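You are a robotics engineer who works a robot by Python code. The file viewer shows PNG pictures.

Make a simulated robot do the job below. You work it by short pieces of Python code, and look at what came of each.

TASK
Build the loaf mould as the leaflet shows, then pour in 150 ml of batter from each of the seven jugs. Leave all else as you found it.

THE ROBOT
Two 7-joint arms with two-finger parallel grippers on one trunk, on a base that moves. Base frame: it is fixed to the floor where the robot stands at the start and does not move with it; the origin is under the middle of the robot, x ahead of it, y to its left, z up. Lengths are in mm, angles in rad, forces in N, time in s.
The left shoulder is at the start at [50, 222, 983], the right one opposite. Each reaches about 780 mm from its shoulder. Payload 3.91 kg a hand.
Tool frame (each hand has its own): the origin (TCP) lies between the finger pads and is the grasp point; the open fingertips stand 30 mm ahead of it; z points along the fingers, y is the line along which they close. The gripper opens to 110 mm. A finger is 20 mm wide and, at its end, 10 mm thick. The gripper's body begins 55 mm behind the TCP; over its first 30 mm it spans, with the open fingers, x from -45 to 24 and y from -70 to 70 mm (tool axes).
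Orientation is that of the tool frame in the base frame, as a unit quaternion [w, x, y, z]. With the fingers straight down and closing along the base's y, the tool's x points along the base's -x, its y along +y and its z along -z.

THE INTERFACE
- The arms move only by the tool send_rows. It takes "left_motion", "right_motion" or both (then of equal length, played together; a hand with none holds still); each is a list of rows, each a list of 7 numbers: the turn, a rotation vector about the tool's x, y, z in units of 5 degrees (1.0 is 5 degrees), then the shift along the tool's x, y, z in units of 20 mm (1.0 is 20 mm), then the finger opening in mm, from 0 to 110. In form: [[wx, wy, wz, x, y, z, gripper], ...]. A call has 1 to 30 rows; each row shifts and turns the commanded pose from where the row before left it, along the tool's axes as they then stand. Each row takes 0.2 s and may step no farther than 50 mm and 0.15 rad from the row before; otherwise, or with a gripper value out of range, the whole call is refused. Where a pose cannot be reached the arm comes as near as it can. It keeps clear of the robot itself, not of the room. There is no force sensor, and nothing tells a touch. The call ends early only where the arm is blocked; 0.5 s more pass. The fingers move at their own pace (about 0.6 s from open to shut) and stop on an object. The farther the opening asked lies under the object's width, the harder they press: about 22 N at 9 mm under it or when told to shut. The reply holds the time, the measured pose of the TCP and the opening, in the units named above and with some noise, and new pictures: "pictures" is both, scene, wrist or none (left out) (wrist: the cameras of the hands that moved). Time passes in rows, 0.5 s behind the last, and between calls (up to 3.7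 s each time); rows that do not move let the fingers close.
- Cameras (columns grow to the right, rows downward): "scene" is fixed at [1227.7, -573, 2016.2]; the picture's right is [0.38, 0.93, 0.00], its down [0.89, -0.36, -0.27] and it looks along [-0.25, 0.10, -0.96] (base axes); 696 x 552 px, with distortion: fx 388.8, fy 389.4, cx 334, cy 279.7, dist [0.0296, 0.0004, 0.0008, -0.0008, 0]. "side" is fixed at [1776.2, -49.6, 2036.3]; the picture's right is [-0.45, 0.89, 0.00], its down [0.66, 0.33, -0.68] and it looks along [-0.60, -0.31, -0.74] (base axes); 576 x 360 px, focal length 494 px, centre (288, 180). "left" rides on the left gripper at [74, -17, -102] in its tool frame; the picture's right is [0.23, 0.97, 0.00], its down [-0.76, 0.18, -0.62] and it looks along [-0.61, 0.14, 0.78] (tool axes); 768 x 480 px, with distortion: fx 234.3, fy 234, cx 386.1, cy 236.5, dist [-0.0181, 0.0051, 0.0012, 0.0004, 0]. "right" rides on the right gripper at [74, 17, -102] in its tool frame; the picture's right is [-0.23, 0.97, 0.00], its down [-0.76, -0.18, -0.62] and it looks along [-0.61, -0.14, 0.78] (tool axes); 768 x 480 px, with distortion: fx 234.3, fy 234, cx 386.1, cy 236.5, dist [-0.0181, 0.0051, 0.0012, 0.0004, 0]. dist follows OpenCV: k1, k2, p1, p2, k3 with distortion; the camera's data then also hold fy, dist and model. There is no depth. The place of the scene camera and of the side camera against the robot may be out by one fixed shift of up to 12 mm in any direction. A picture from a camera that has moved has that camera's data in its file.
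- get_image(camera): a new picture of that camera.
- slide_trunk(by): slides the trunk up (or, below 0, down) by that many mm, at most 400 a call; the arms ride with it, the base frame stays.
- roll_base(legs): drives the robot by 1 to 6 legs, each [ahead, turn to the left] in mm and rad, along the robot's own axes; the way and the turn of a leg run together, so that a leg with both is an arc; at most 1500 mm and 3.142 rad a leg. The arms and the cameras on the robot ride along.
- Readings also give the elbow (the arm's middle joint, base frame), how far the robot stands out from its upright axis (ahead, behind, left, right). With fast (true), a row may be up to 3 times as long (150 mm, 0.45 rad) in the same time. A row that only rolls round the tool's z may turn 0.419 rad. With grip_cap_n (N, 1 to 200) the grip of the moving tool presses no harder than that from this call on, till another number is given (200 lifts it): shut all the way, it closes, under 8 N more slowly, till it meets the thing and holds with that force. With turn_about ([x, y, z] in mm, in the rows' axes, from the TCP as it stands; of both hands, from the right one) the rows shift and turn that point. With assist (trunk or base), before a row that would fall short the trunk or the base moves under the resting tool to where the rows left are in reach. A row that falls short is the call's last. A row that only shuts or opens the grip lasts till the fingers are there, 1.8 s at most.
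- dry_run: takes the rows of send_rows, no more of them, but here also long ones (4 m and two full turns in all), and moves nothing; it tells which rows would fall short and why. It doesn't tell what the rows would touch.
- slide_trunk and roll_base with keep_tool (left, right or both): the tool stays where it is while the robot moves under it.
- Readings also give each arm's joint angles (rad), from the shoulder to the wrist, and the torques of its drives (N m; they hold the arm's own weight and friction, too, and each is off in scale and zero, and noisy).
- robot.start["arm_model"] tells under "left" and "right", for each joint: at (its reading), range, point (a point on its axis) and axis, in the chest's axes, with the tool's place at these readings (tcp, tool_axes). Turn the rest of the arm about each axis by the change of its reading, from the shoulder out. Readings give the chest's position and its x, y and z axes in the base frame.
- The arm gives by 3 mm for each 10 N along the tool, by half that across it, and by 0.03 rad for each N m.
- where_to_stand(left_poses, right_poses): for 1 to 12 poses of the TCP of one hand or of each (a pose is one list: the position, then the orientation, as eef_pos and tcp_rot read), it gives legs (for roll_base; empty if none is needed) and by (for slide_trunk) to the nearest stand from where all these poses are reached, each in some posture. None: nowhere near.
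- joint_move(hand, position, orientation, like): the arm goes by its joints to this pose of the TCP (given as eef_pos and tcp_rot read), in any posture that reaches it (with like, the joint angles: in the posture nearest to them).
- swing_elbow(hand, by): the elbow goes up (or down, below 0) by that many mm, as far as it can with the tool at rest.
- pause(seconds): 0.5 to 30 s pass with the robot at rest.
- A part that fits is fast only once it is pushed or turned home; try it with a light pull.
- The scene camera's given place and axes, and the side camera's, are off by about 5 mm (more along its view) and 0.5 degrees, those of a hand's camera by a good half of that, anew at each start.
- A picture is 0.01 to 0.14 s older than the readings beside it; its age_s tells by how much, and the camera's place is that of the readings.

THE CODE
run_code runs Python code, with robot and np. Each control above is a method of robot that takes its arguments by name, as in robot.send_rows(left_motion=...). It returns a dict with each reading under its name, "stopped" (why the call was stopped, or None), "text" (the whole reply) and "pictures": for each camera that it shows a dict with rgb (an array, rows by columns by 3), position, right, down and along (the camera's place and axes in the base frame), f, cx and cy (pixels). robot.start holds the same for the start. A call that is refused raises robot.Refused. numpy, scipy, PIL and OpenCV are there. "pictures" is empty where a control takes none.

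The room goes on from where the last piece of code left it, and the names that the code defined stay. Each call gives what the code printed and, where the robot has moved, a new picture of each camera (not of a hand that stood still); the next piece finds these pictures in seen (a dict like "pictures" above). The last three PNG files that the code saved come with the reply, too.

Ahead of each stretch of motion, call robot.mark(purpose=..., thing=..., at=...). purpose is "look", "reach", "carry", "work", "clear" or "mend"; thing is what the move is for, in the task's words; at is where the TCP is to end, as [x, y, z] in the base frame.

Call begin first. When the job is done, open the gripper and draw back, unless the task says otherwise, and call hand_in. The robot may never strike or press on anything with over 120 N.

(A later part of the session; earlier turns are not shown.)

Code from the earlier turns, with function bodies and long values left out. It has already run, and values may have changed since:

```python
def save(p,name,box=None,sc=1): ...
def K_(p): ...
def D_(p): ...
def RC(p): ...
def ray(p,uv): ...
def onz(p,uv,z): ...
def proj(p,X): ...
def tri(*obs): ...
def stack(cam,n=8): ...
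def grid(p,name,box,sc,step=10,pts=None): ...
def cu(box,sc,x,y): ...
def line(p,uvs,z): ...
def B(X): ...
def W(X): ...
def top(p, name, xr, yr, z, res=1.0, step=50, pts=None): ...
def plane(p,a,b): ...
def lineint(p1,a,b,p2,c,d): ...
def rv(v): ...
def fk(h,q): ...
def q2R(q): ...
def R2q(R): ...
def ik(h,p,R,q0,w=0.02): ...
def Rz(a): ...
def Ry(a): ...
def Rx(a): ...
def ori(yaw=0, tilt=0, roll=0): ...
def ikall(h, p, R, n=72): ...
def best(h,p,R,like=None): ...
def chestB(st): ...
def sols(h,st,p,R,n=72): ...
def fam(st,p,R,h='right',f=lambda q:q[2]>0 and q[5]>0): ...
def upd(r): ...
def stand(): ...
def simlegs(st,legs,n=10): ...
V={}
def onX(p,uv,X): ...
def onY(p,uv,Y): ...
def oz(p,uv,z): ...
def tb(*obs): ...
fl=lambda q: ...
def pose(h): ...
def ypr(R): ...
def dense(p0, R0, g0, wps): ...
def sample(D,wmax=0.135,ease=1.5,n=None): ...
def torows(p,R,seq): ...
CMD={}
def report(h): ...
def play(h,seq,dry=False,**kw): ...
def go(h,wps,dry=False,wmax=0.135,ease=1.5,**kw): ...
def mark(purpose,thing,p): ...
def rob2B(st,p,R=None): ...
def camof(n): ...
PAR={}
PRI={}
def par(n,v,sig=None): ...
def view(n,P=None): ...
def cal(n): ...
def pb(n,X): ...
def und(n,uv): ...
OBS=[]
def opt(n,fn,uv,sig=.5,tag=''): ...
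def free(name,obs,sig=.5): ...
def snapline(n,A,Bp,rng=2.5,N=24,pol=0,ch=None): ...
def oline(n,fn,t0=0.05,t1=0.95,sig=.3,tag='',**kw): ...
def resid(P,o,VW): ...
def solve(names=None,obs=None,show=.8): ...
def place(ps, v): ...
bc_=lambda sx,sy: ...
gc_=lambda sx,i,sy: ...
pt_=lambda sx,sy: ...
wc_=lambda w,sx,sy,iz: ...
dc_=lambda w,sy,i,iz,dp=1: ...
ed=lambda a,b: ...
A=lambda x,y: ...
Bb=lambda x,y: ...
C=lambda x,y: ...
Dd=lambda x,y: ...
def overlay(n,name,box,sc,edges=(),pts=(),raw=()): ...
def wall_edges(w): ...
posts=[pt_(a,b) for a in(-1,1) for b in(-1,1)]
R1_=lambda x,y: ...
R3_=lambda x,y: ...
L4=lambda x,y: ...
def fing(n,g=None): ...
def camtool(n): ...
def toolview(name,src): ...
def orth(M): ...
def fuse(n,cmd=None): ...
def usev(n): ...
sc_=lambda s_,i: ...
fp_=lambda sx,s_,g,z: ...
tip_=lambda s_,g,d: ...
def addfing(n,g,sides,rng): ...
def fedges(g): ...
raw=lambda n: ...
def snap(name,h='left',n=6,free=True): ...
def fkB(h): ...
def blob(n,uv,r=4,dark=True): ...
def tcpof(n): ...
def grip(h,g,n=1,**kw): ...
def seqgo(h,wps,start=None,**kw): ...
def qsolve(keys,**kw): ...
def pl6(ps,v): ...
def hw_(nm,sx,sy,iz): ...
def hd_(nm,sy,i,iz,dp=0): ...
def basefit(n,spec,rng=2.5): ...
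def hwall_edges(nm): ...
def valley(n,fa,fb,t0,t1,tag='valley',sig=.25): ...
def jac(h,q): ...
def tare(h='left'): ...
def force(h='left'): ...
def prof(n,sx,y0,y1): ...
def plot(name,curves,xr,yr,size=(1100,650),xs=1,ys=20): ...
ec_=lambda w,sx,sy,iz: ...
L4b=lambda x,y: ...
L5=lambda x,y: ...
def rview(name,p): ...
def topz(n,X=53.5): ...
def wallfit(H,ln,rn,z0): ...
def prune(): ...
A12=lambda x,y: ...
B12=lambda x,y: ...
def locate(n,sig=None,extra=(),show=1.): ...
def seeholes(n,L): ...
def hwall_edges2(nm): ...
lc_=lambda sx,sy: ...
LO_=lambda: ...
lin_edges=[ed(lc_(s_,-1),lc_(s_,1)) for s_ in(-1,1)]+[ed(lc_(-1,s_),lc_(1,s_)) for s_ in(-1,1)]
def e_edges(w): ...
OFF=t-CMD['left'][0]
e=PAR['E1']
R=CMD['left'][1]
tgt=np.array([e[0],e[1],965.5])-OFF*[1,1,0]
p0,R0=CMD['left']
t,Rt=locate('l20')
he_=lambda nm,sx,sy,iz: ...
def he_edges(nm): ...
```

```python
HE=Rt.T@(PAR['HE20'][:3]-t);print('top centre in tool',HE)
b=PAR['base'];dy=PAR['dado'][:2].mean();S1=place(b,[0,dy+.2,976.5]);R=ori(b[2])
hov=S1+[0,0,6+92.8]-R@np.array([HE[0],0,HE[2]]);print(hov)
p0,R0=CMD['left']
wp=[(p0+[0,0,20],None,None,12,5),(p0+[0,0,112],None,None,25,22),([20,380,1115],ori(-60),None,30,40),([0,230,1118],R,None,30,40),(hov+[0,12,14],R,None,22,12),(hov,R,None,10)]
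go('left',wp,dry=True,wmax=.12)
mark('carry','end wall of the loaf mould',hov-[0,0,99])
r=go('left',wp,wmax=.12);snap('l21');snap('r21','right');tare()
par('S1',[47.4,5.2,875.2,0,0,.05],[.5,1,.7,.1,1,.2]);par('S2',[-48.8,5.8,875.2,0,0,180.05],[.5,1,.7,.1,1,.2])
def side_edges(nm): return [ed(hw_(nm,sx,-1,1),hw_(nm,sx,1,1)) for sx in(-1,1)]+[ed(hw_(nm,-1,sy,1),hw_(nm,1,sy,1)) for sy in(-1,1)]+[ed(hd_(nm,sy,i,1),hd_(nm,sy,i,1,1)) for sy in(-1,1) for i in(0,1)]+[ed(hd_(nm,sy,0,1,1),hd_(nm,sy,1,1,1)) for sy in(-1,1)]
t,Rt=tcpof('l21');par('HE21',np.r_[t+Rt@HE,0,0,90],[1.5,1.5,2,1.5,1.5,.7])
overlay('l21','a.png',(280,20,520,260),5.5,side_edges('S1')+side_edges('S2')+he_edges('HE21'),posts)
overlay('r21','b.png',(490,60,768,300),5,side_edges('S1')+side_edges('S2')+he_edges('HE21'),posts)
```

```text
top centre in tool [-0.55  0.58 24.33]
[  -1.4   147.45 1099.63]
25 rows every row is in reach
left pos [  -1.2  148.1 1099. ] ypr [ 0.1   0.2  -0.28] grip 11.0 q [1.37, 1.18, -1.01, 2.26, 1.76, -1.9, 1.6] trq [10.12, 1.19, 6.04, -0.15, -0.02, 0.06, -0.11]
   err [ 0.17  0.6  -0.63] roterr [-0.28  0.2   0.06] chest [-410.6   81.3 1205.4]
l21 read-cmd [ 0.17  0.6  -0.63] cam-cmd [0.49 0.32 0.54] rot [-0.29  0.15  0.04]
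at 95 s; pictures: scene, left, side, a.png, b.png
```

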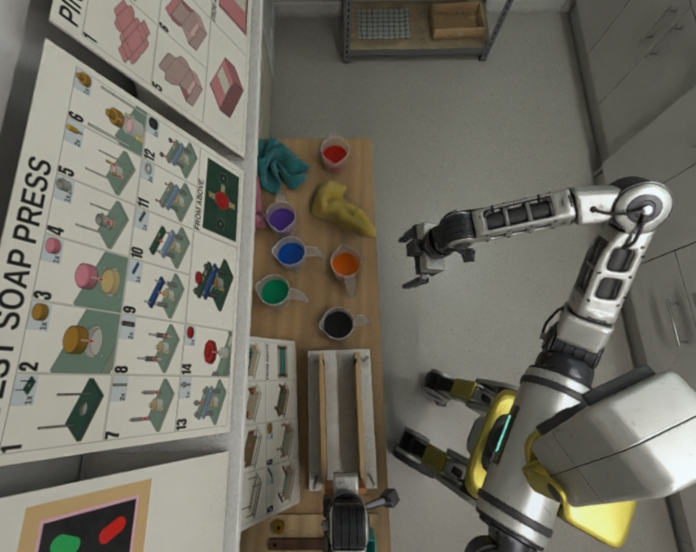

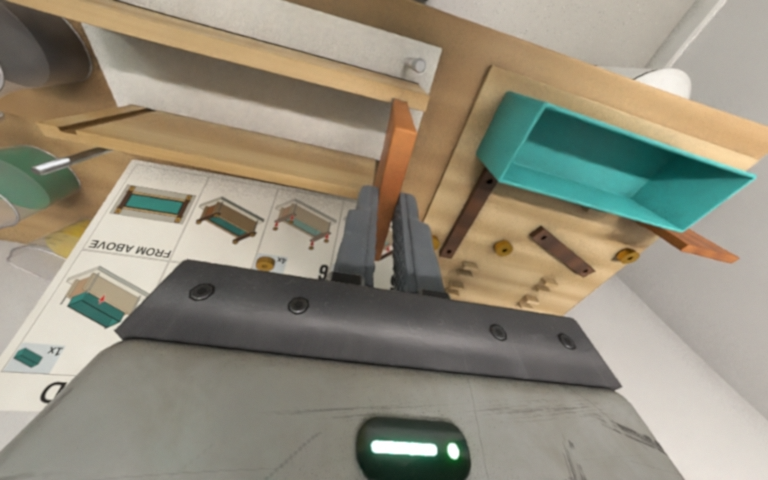

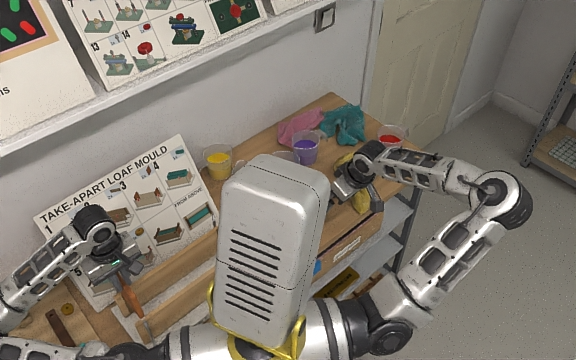

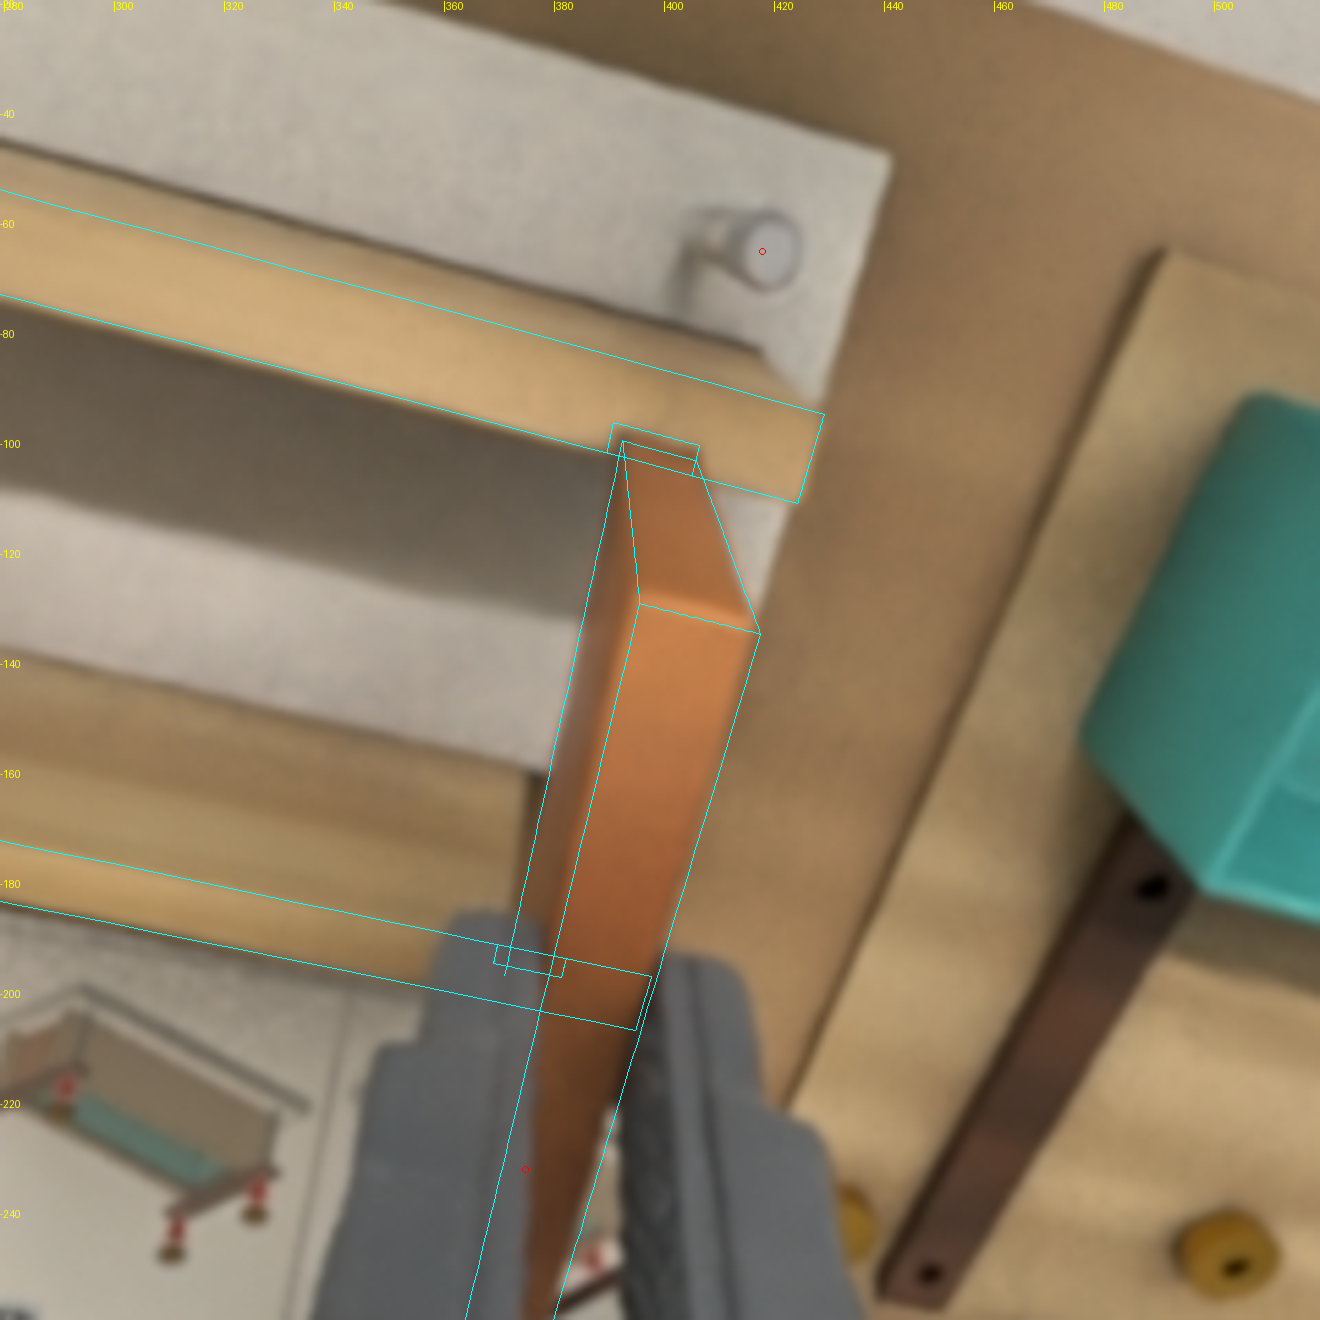

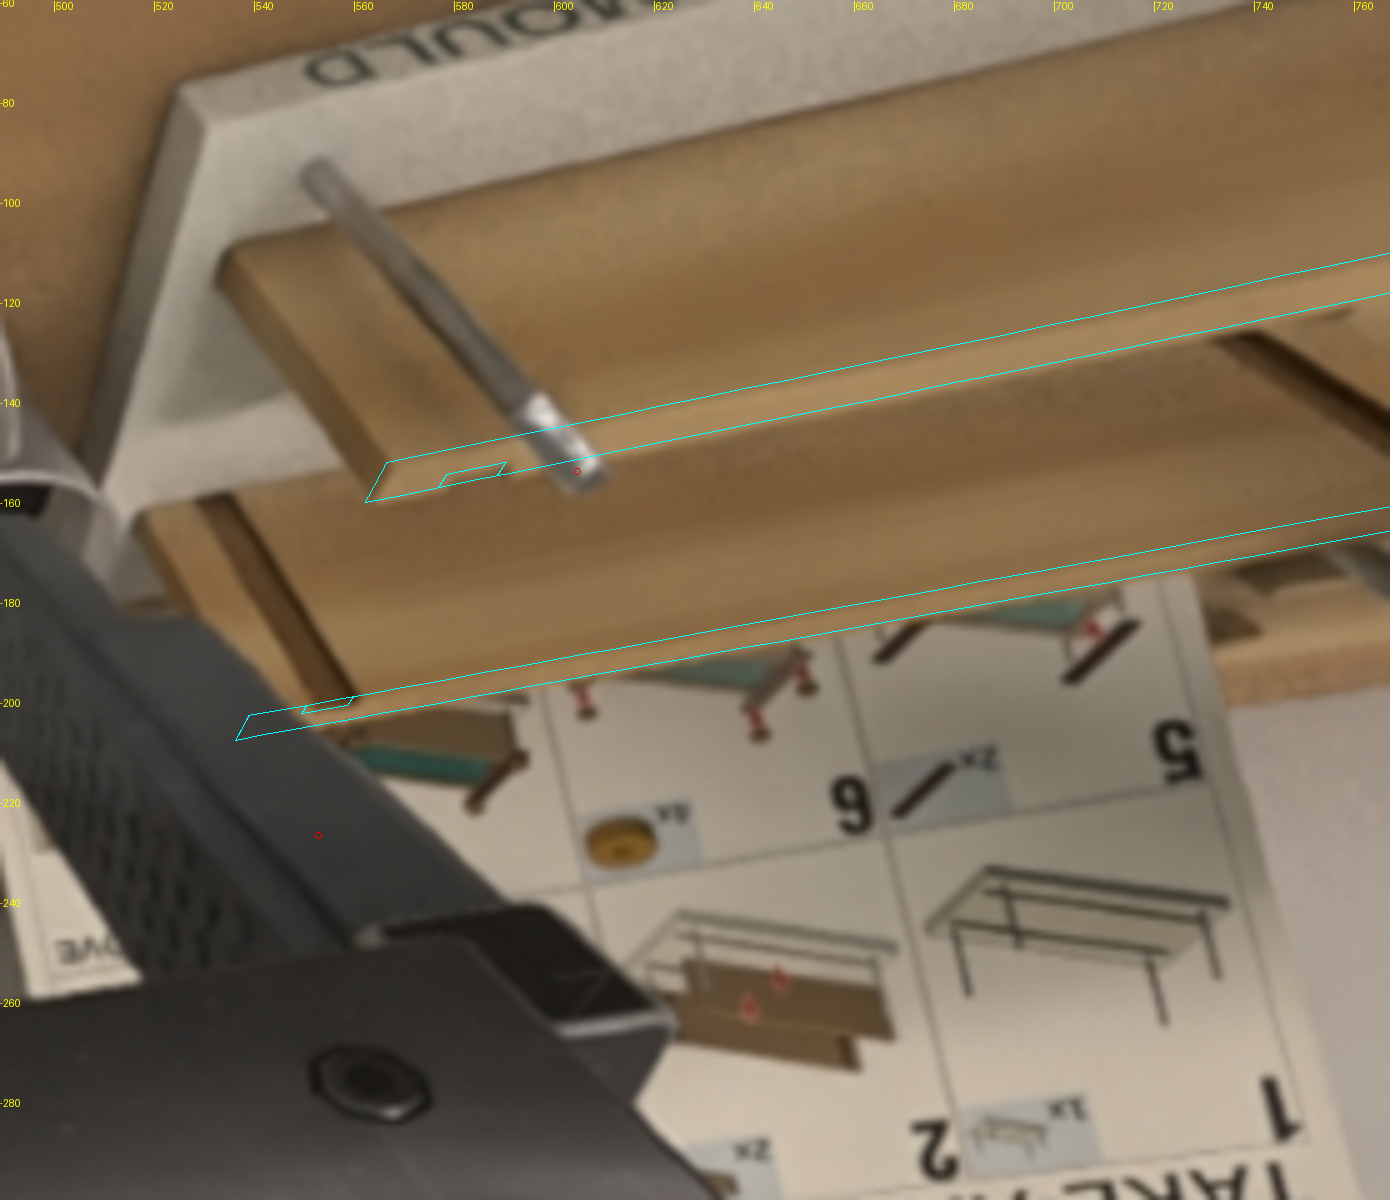

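```python
n='l21'
basefit(n,[('b',-1,0,.75,.97),('be',1,0,.03,.15),('g',1,0,.3,.85)],rng=2)
opt(n,pt_(-1,1),cu((280,20),5.5,767,250),.4,'pt')
oline(n,ed(hw_('S2',-1,-1,1),hw_('S2',-1,1,1)),.12,.6,rng=2.5,tag='S top')
oline(n,ed(hw_('S2',-1,-1,1),hw_('S2',1,-1,1)),.1,.6,rng=2,tag='S end',N=8,sig=.5)
oline(n,ed(hw_('S1',1,-1,1),hw_('S1',1,1,1)),.25,.8,rng=2.5,tag='S top')
oline(n,ed(hd_('S1',1,0,0),hd_('S1',1,0,1)),.15,.75,rng=2,tag='S d',N=12)
oline(n,ed(hd_('S1',-1,0,0),hd_('S1',-1,0,1)),.3,.9,rng=2,tag='S d',N=12,sig=.6)
H='HE21'
oline(n,ed(he_(H,-1,1,0),he_(H,1,1,0)),.15,.85,rng=2,tag='he',N=8)
oline(n,ed(he_(H,1,1,0),he_(H,1,1,1)),.25,.85,rng=2,tag='he',N=10)
oline(n,ed(he_(H,-1,-1,0),he_(H,-1,1,0)),.3,.95,rng=2,tag='he')
oline(n,ed(he_(H,1,-1,1),he_(H,1,1,1)),.5,.92,rng=2,tag='he')
seeholes(n,[('nutB',3),('h1b',4)])
n='r21';basefit(n,[('be',-1,0,.05,.6),('g',1,0,.03,.08)][:1],rng=1.8)
oline(n,ed(hw_('S2',-1,-1,1),hw_('S2',-1,1,1)),.3,.8,rng=1.8,tag='S top');oline(n,ed(hw_('S1',1,-1,1),hw_('S1',1,1,1)),.17,.3,rng=1.8,tag='S top',N=12)
oline(n,ed(hw_('S2',-1,1,0),hw_('S2',-1,1,1)),.15,.7,rng=1.8,tag='S end');oline(n,ed(hd_('S1',-1,0,0),hd_('S1',-1,0,1)),.15,.9,rng=1.5,tag='hd');oline(n,ed(hd_('S1',-1,1,0),hd_('S1',-1,1,1)),.15,.9,rng=1.5,tag='hd')
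oline(n,ed(gc_(-1,1,-1),gc_(-1,1,1)),.2,.7,rng=1.5,tag='g',sig=.5)
solve(['v_l21','v_r21','S1','S2',H],[o for o in OBS if o['n'] in('l21','r21')],show=.5)
print('slot floors: back',(hd_('S1',1,0,1,1)(PAR)+hd_('S1',1,1,1,1)(PAR))/2,'front',(hd_('S2',-1,0,1,1)(PAR)+hd_('S2',-1,1,1,1)(PAR))/2)
print('wall bottom ends',(he_(H,1,1,0)(PAR)+he_(H,-1,1,0)(PAR))/2,(he_(H,1,-1,0)(PAR)+he_(H,-1,-1,0)(PAR))/2, tcpof('l21')[0])
grid(V['l21'],'a.png',(360,75,440,175),13,10)
```

```text
res l21 S top (np.float64(0.26), np.float64(1.2))
  res l21 he (np.float64(0.04), np.float64(0.72))
S1 [ 47.43   6.06 875.29   0.01   0.28  -0.01] +- [0.43 0.28 0.47 0.09 0.34 0.13]
S2 [-48.4    5.72 875.54   0.03   0.27 179.94] +- [0.23 0.46 0.47 0.1  0.52 0.12]
HE21 [  -0.73  147.54 1074.99    0.75    0.3    90.31] +- [0.57 0.42 1.87 0.29 0.31 0.38]
slot floors: back [ 45.93 147.92 976.96] front [-46.2  147.89 976.77]
wall bottom ends [-46.73 147.76 982.75] [ 43.12 148.25 981.71] [  -1.05  147.39 1099.87]
at 95 s; pictures: a.png
```

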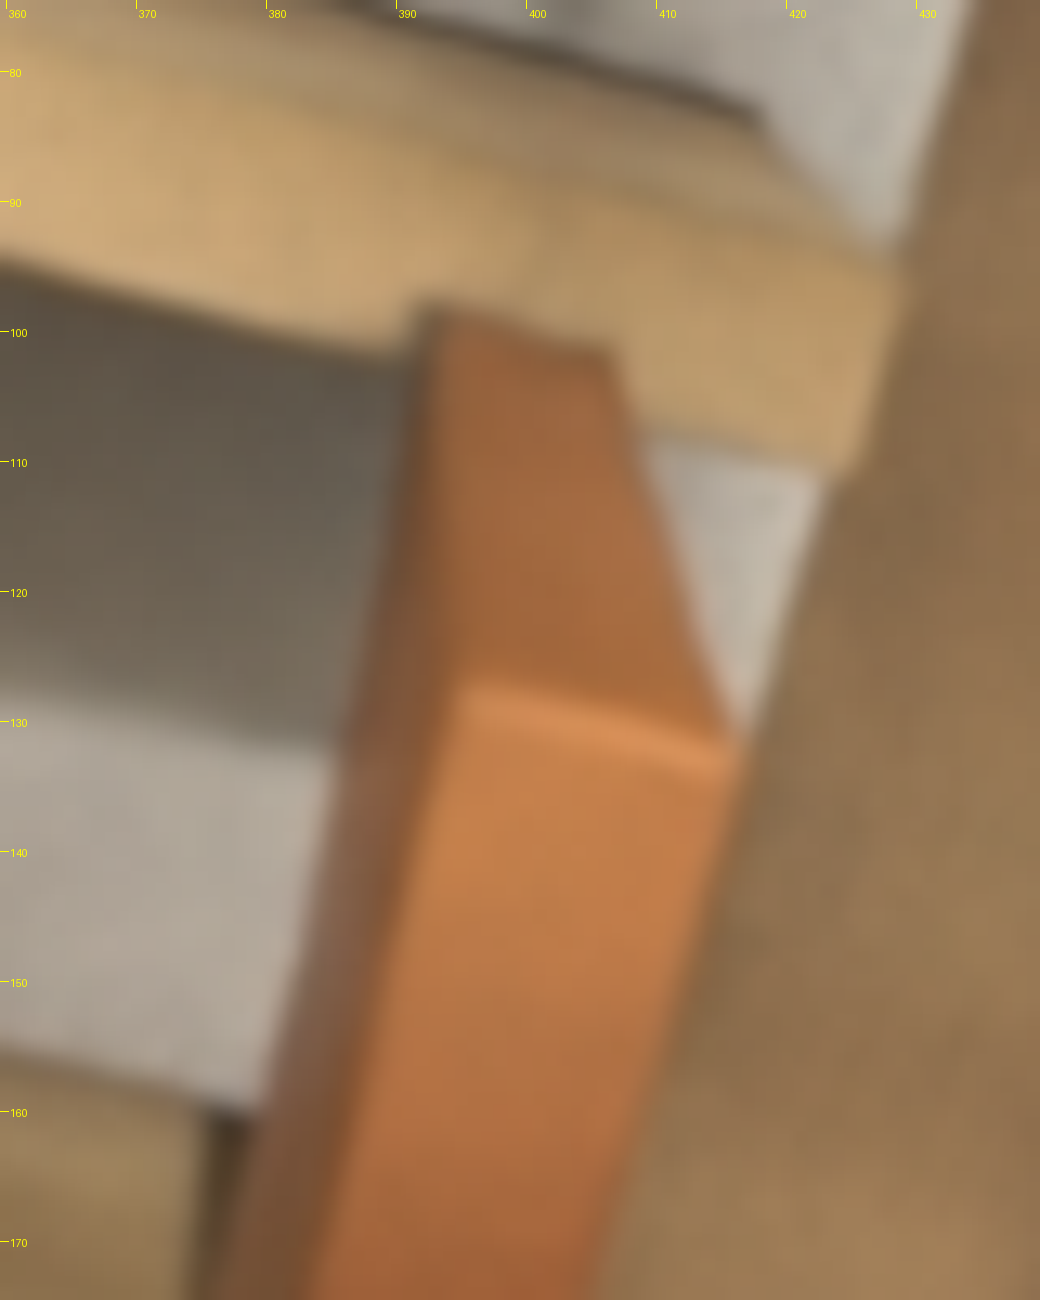

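```python
def rotabout(p,R,c,Q): return c+Q@(p-c),Q@R
p0,R0=CMD['left'];p1,R1=rotabout(p0,R0,np.array([-1.8,148,982.]),Rz(-.15)@Ry(-.45));p1=p1+[1.6,-.05,0]
mark('work','end wall of the loaf mould',p1-[0,0,99])
r=play('left',[(p1+[0,0,-z],R1,0) for z in(1,2.5,4,5.5,7.5,10,12)]);force();snap('l22',free=False)
grid(V['l22'],'a.png',(340,60,460,200),9,10)
```

```text
left pos [  -1.2  147.6 1086.7] ypr [ 0.1  -0.38  0.15] grip 11.0 q [1.34, 1.18, -1.02, 2.27, 1.72, -1.88, 1.6] trq [10.23, 1.64, 5.81, 0.13, -0.05, -0.04, -0.12]
   err [-0.42  0.15 -0.93] roterr [0.15 0.07 0.21] chest [-410.6   81.3 1205.3]
   hand pushes with N [-0.9  2.  -0.9] Nm [-0.28 -0.21 -0.01]
l22 read-cmd [-0.42  0.15 -0.93] cam-cmd [ 0.57 -0.79  0.86] rot [0.14 0.12 0.14]
at 97 s; pictures: scene, left, side, a.png
```

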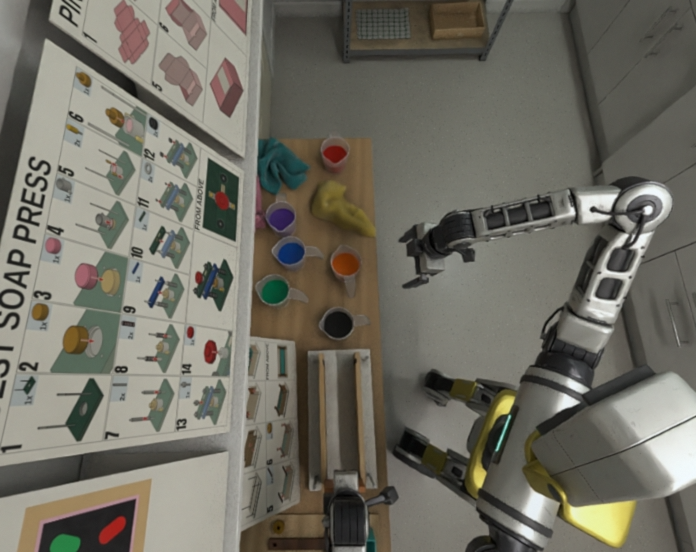

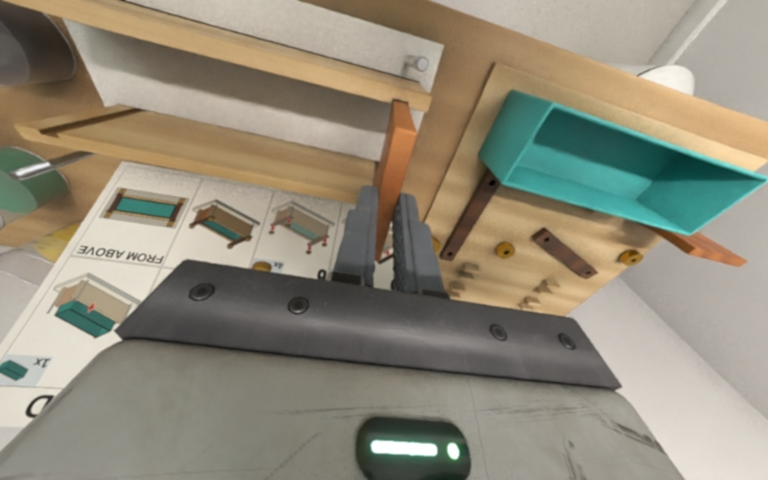

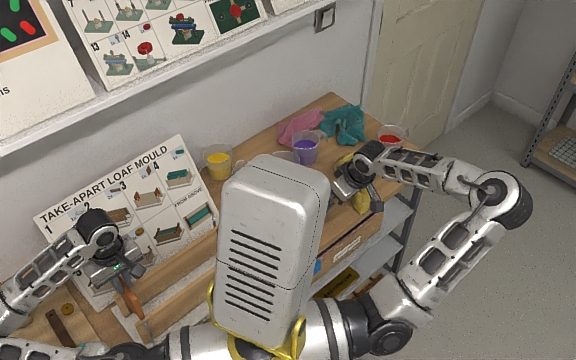

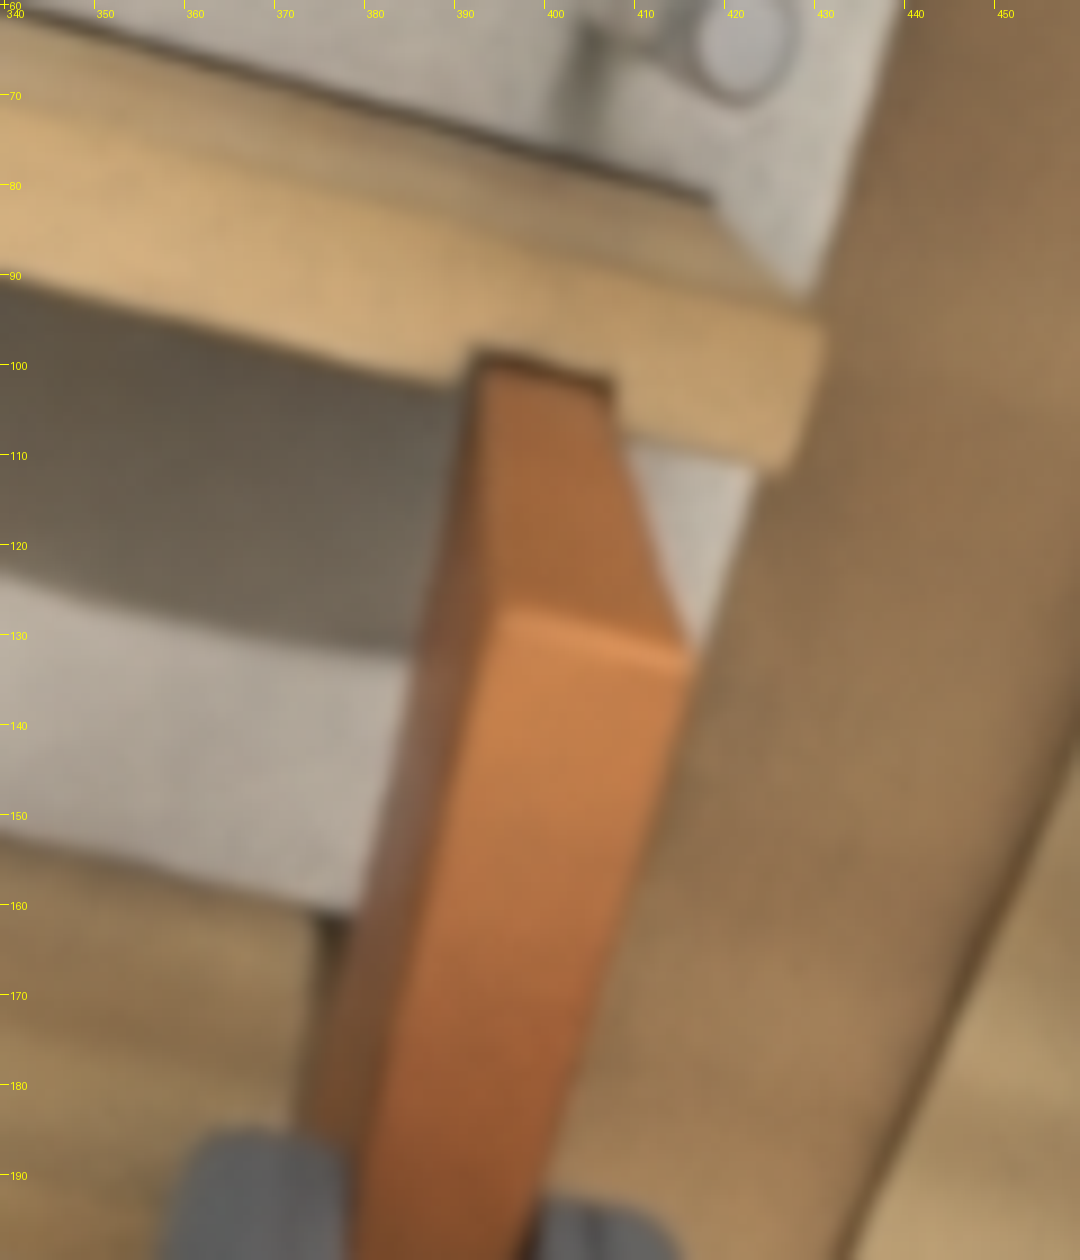

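```python
p0,R0=CMD['left'];a=np.array([p0[0]+.3,p0[1]+.1,1003])
r=go('left',[(a+[0,0,8],R0,None,11,3),(a-[0,0,5.5],R0,None,3.5)],ease=1.5);force();snap('l23',free=False)
PAR['HE23']=np.array([-.1,147.9,976,0,0,90.])
overlay('l23','a.png',(300,20,520,290),5,side_edges('S1')+side_edges('S2'),posts)
```

```text
left pos [  -1.3  146.8 1000.6] ypr [ 0.1  -0.45  0.25] grip 11.0 q [1.13, 1.22, -1.14, 2.3, 1.46, -1.68, 1.56] trq [5.55, 1.77, 2.83, 0.9, -0.08, 0.34, -0.11]
   err [-0.85 -0.75  3.1 ] roterr [0.25 0.   0.21] chest [-411.    81.5 1205.5]
   hand pushes with N [ -5.7   6.5 -15.4] Nm [-1.52 -1.16 -0.01]
l23 read-cmd [-0.85 -0.75  3.1 ] cam-cmd [ 1.18 -0.62  4.89] rot [ 0.24 -0.05  0.19]
at 100 s; pictures: scene, left, side, a.png
```

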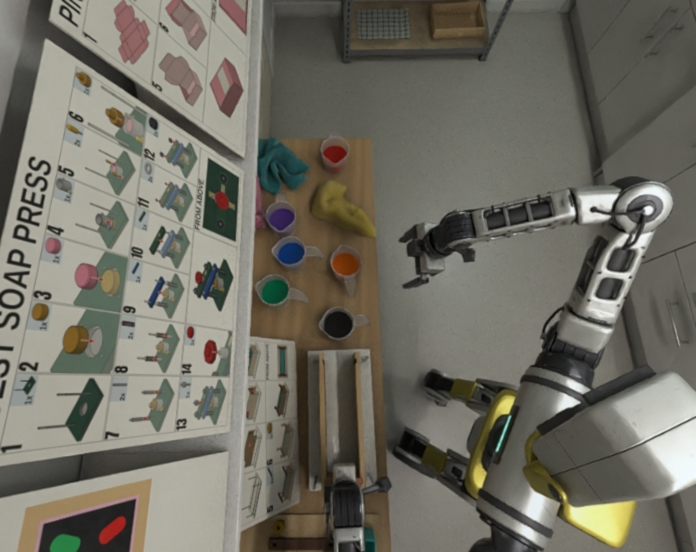

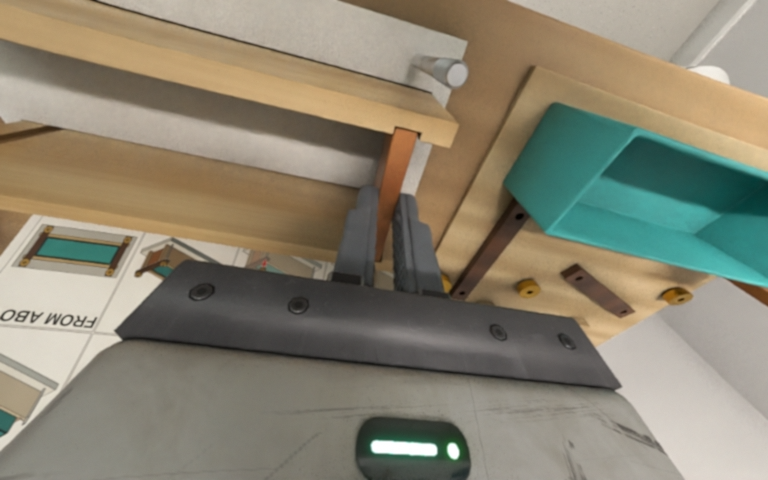

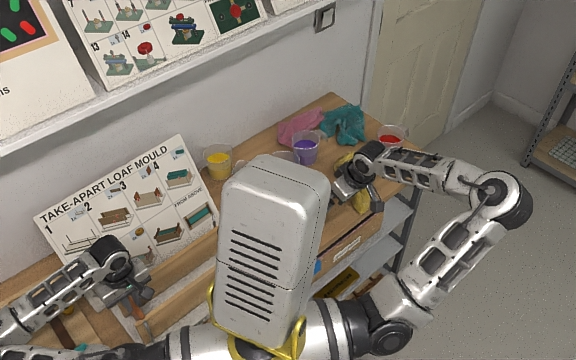

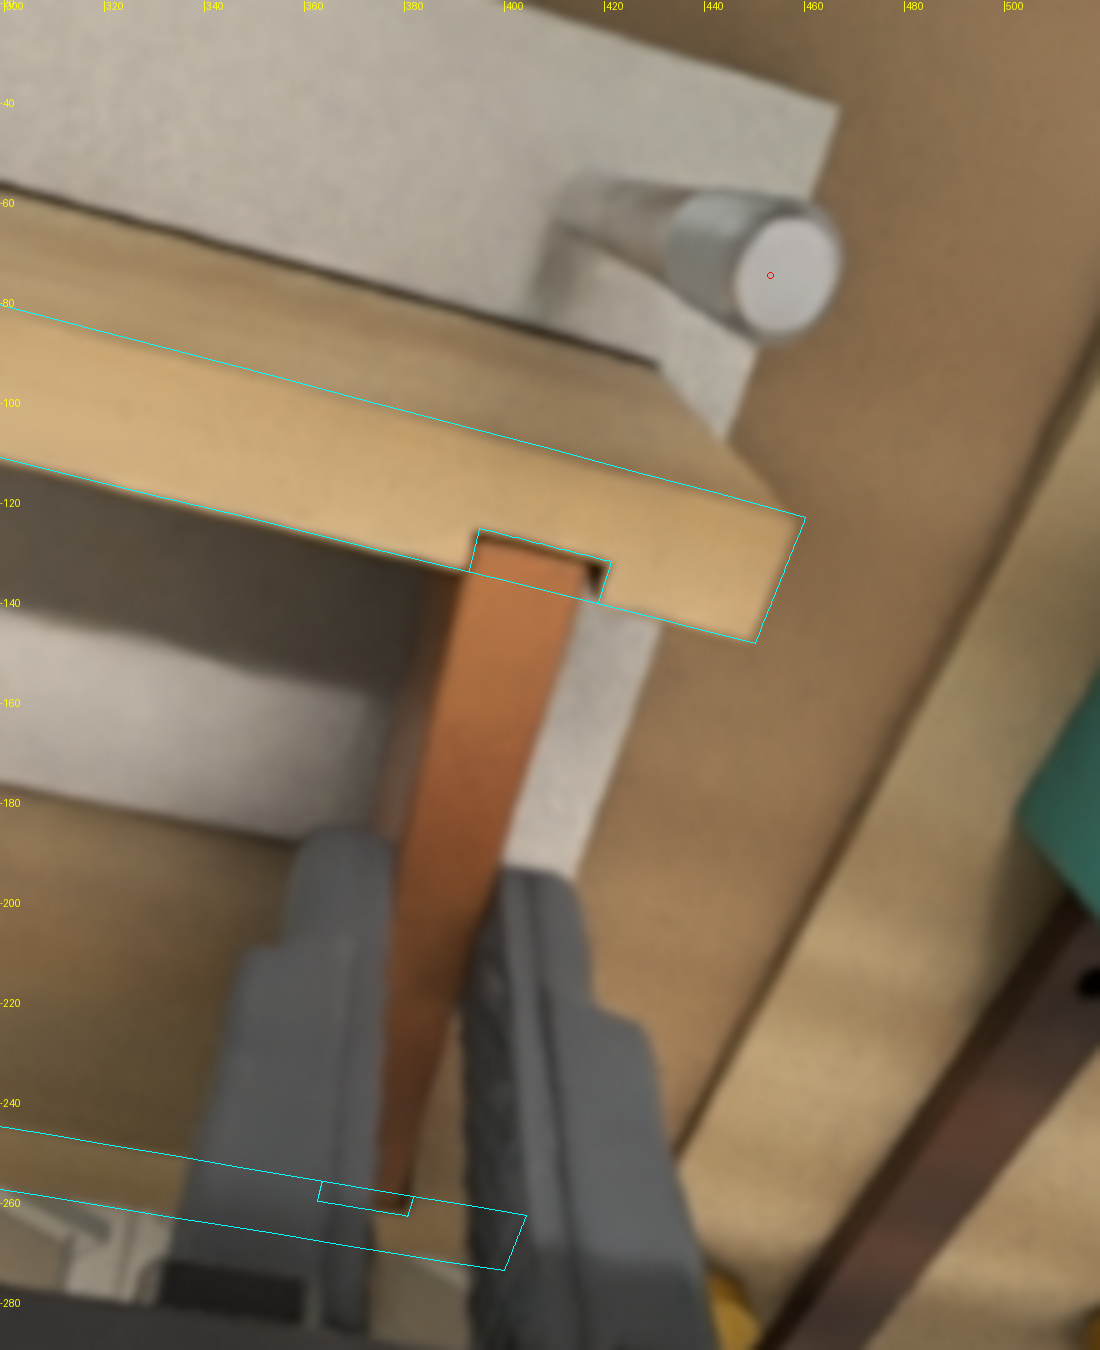

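```python
p0,R0=CMD['left'];a=p0+[0,0,3.3]
mark('clear','end wall of the loaf mould',a+[0,0,60])
r=play('left',[(a,R0,0),(a,R0,26)])
e=PAR['E2'];R=ori(-180+e[2]);tgt=np.array([e[0],e[1],965.])
wp=[(a+[0,0,62],R0,28,22,25),([15,330,1068],ori(-35),30,40,60),([e[0],e[1]-15,1045],R,30,36,35),(tgt+[0,0,30],R,None,22,10),(tgt,R,None,14)]
sq=seqgo('left',wp);play('left',sq,dry=True)
mark('reach','second end wall of the loaf mould',tgt)
r=play('left',sq+[(tgt,R,0)]);snap('l24')
overlay('l24','a.png',(200,60,560,300),4,e_edges('E2'),[PAR['nutC'],PAR['h2b']])
```

```text
left pos [   0.9  146.1 1000.6] ypr [ 0.1  -0.45  0.25] grip 26.2 q [1.13, 1.22, -1.14, 2.3, 1.46, -1.68, 1.56] trq [10.25, 2.84, 6.3, 1.51, 0.14, 0.03, -0.06]
   err [ 1.32 -1.43 -0.2 ] roterr [0.25 0.   0.21] chest [-410.7   81.3 1205.2]
21 rows every row is in reach
left pos [ 35.  605.6 965.8] ypr [-91.91  -0.2    0.16] grip 11.5 q [1.38, 2.1, -1.68, 1.46, 1.71, -1.31, -1.75] trq [-2.3, 1.7, 6.59, -0.33, -0.01, 0.04, -0.07]
   err [-0.15  0.08  0.8 ] roterr [-0.21 -0.15 -0.07] chest [-410.    81.1 1202.5]
l24 read-cmd [-0.15  0.08  0.8 ] cam-cmd [0.95 0.38 1.73] rot [-0.26 -0.13 -0.05]
at 106 s; pictures: scene, left, side, a.png
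```

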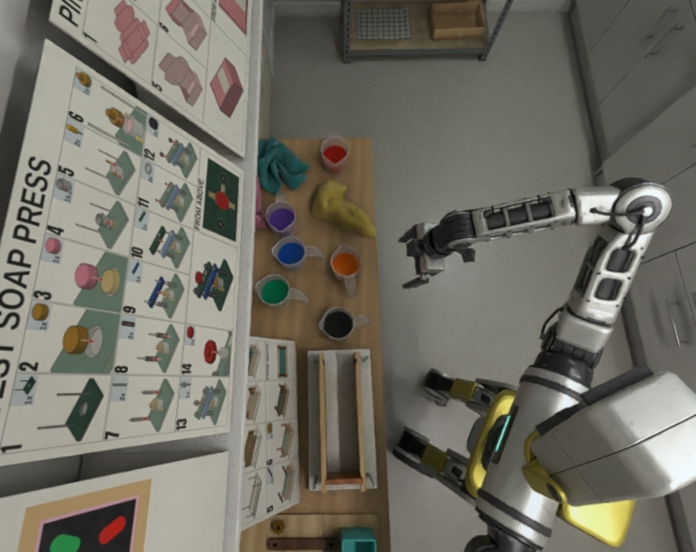

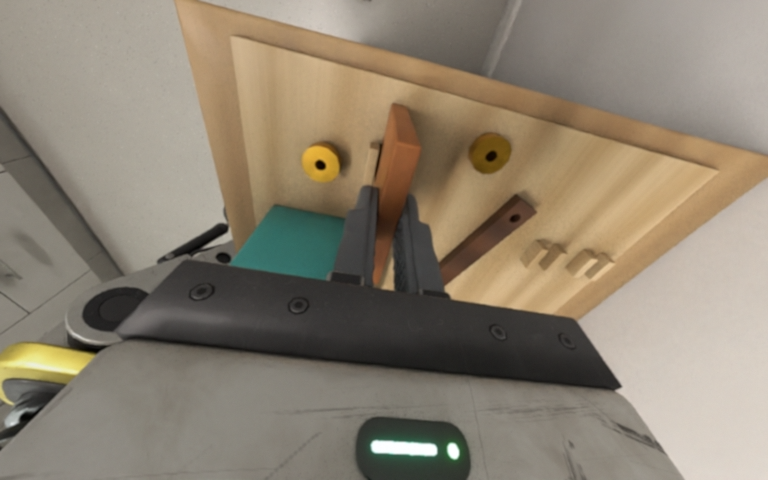

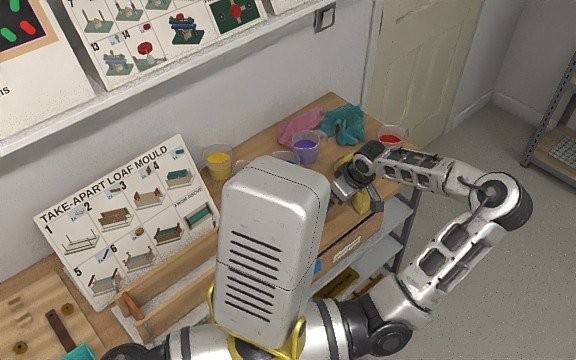

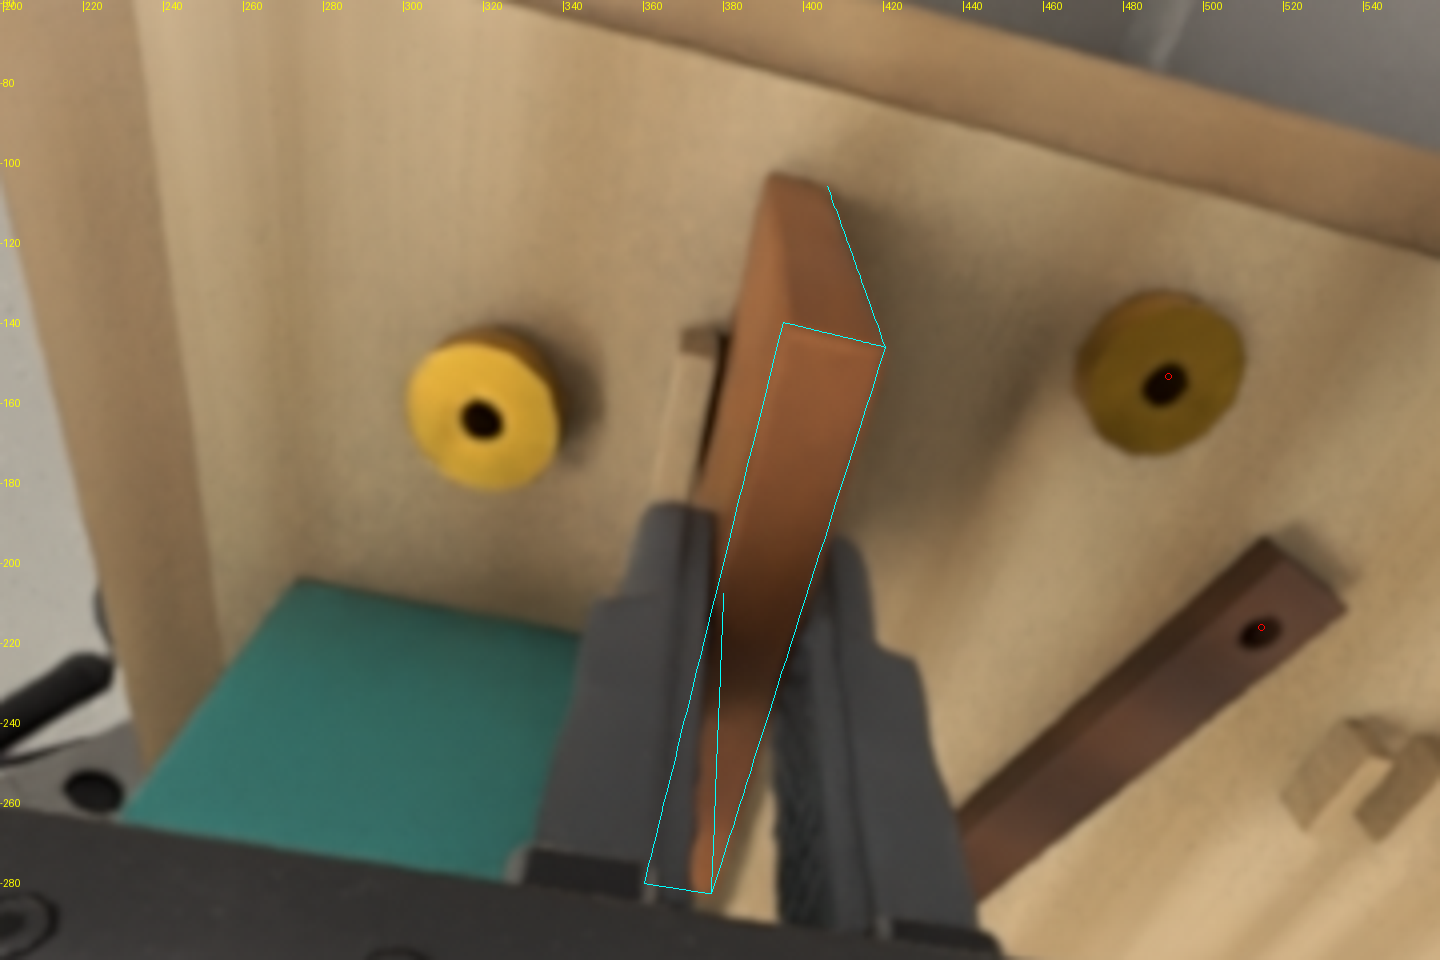

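```python
seeholes('l24',[('nutC',8),('h2b',7)]);free('nutD',[('l24',blob('l24',(320,164),8)),('l4',blob('l4',(293,5),5))],.4)
oline('l24',ed(ec_('E2',1,-1,1),ec_('E2',1,1,1)),.5,.92,rng=2,tag='E e');oline('l24',ed(ec_('E2',-1,1,0),ec_('E2',1,1,0)),.2,.8,rng=2.5,tag='E e',N=8)
solve(['v_l24','nutC','nutD','h2b'],[o for o in OBS if o['n']=='l24' or o['tag'] in('nutC','nutD','h2b')],show=.8)
t,Rt=tcpof('l24');e=PAR['E2'];HE=Rt.T@(np.array([e[0],e[1],961.1])-t);print(t,HE)
b=PAR['base'];S=np.array([-.1,5.9-141.87,976.5]);R=ori(b[2]-.1)
hov=S+[0,0,6+92.8]-R@np.array([HE[0],0,HE[2]]);print(hov)
p0,R0=CMD['left']
wp=[(p0+[0,0,20],None,None,14,5),(p0+[0,0,125],None,None,30,30),([20,420,1100],ori(-50),None,38,40),([0,200,1103],R,None,38,40),(hov+[0,25,20],R,None,36,20),(hov,R,None,12)]
go('left',wp,dry=True)
mark('carry','second end wall of the loaf mould',hov-[0,0,99])
r=go('left',wp);snap('l25');snap('r25','right');tare()
t,Rt=tcpof('l25');par('HE25',np.r_[t+Rt@np.array([HE[0],0,HE[2]]),0,0,90],[1.,1.,1.2,.5,.5,.5])
overlay('l25','a.png',(280,20,520,260),5.5,side_edges('S1')+side_edges('S2')+he_edges('HE25'),posts)
overlay('r25','b.png',(490,100,700,300),6.5,side_edges('S1')+side_edges('S2')+he_edges('HE25'),posts)
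```

```text
res l24 E e (np.float64(0.28), np.float64(0.88))
nutC [112.72 632.26 883.07] +- [0.34 0.26 0.57]
nutD [-15.49 599.39 883.42] +- [0.4  0.27 0.61]
h2b [162.95 581.8  879.79] +- [0.31 0.31 0.54]
[ 35.2  605.49 965.69] [ 0.04 -0.08  4.59]
[  -0.06 -135.97 1079.89]
29 rows every row is in reach
left pos [   0.5 -135.7 1080.1] ypr [-0.15  0.    0.  ] grip 11.5 q [1.63, 0.23, -1.42, 1.43, 1.6, -1.74, 1.72] trq [18.28, 0.12, 7.15, 0.66, -0.05, 0.06, -0.06]
   err [0.57 0.22 0.21] roterr [ 0.    0.   -0.09] chest [-411.1   81.9 1201.7]
l25 read-cmd [0.57 0.22 0.21] cam-cmd [ 0.8  -2.14  1.68] rot [ 0.    0.01 -0.13]
at 112 s; pictures: scene, left, side, a.png, b.png
```

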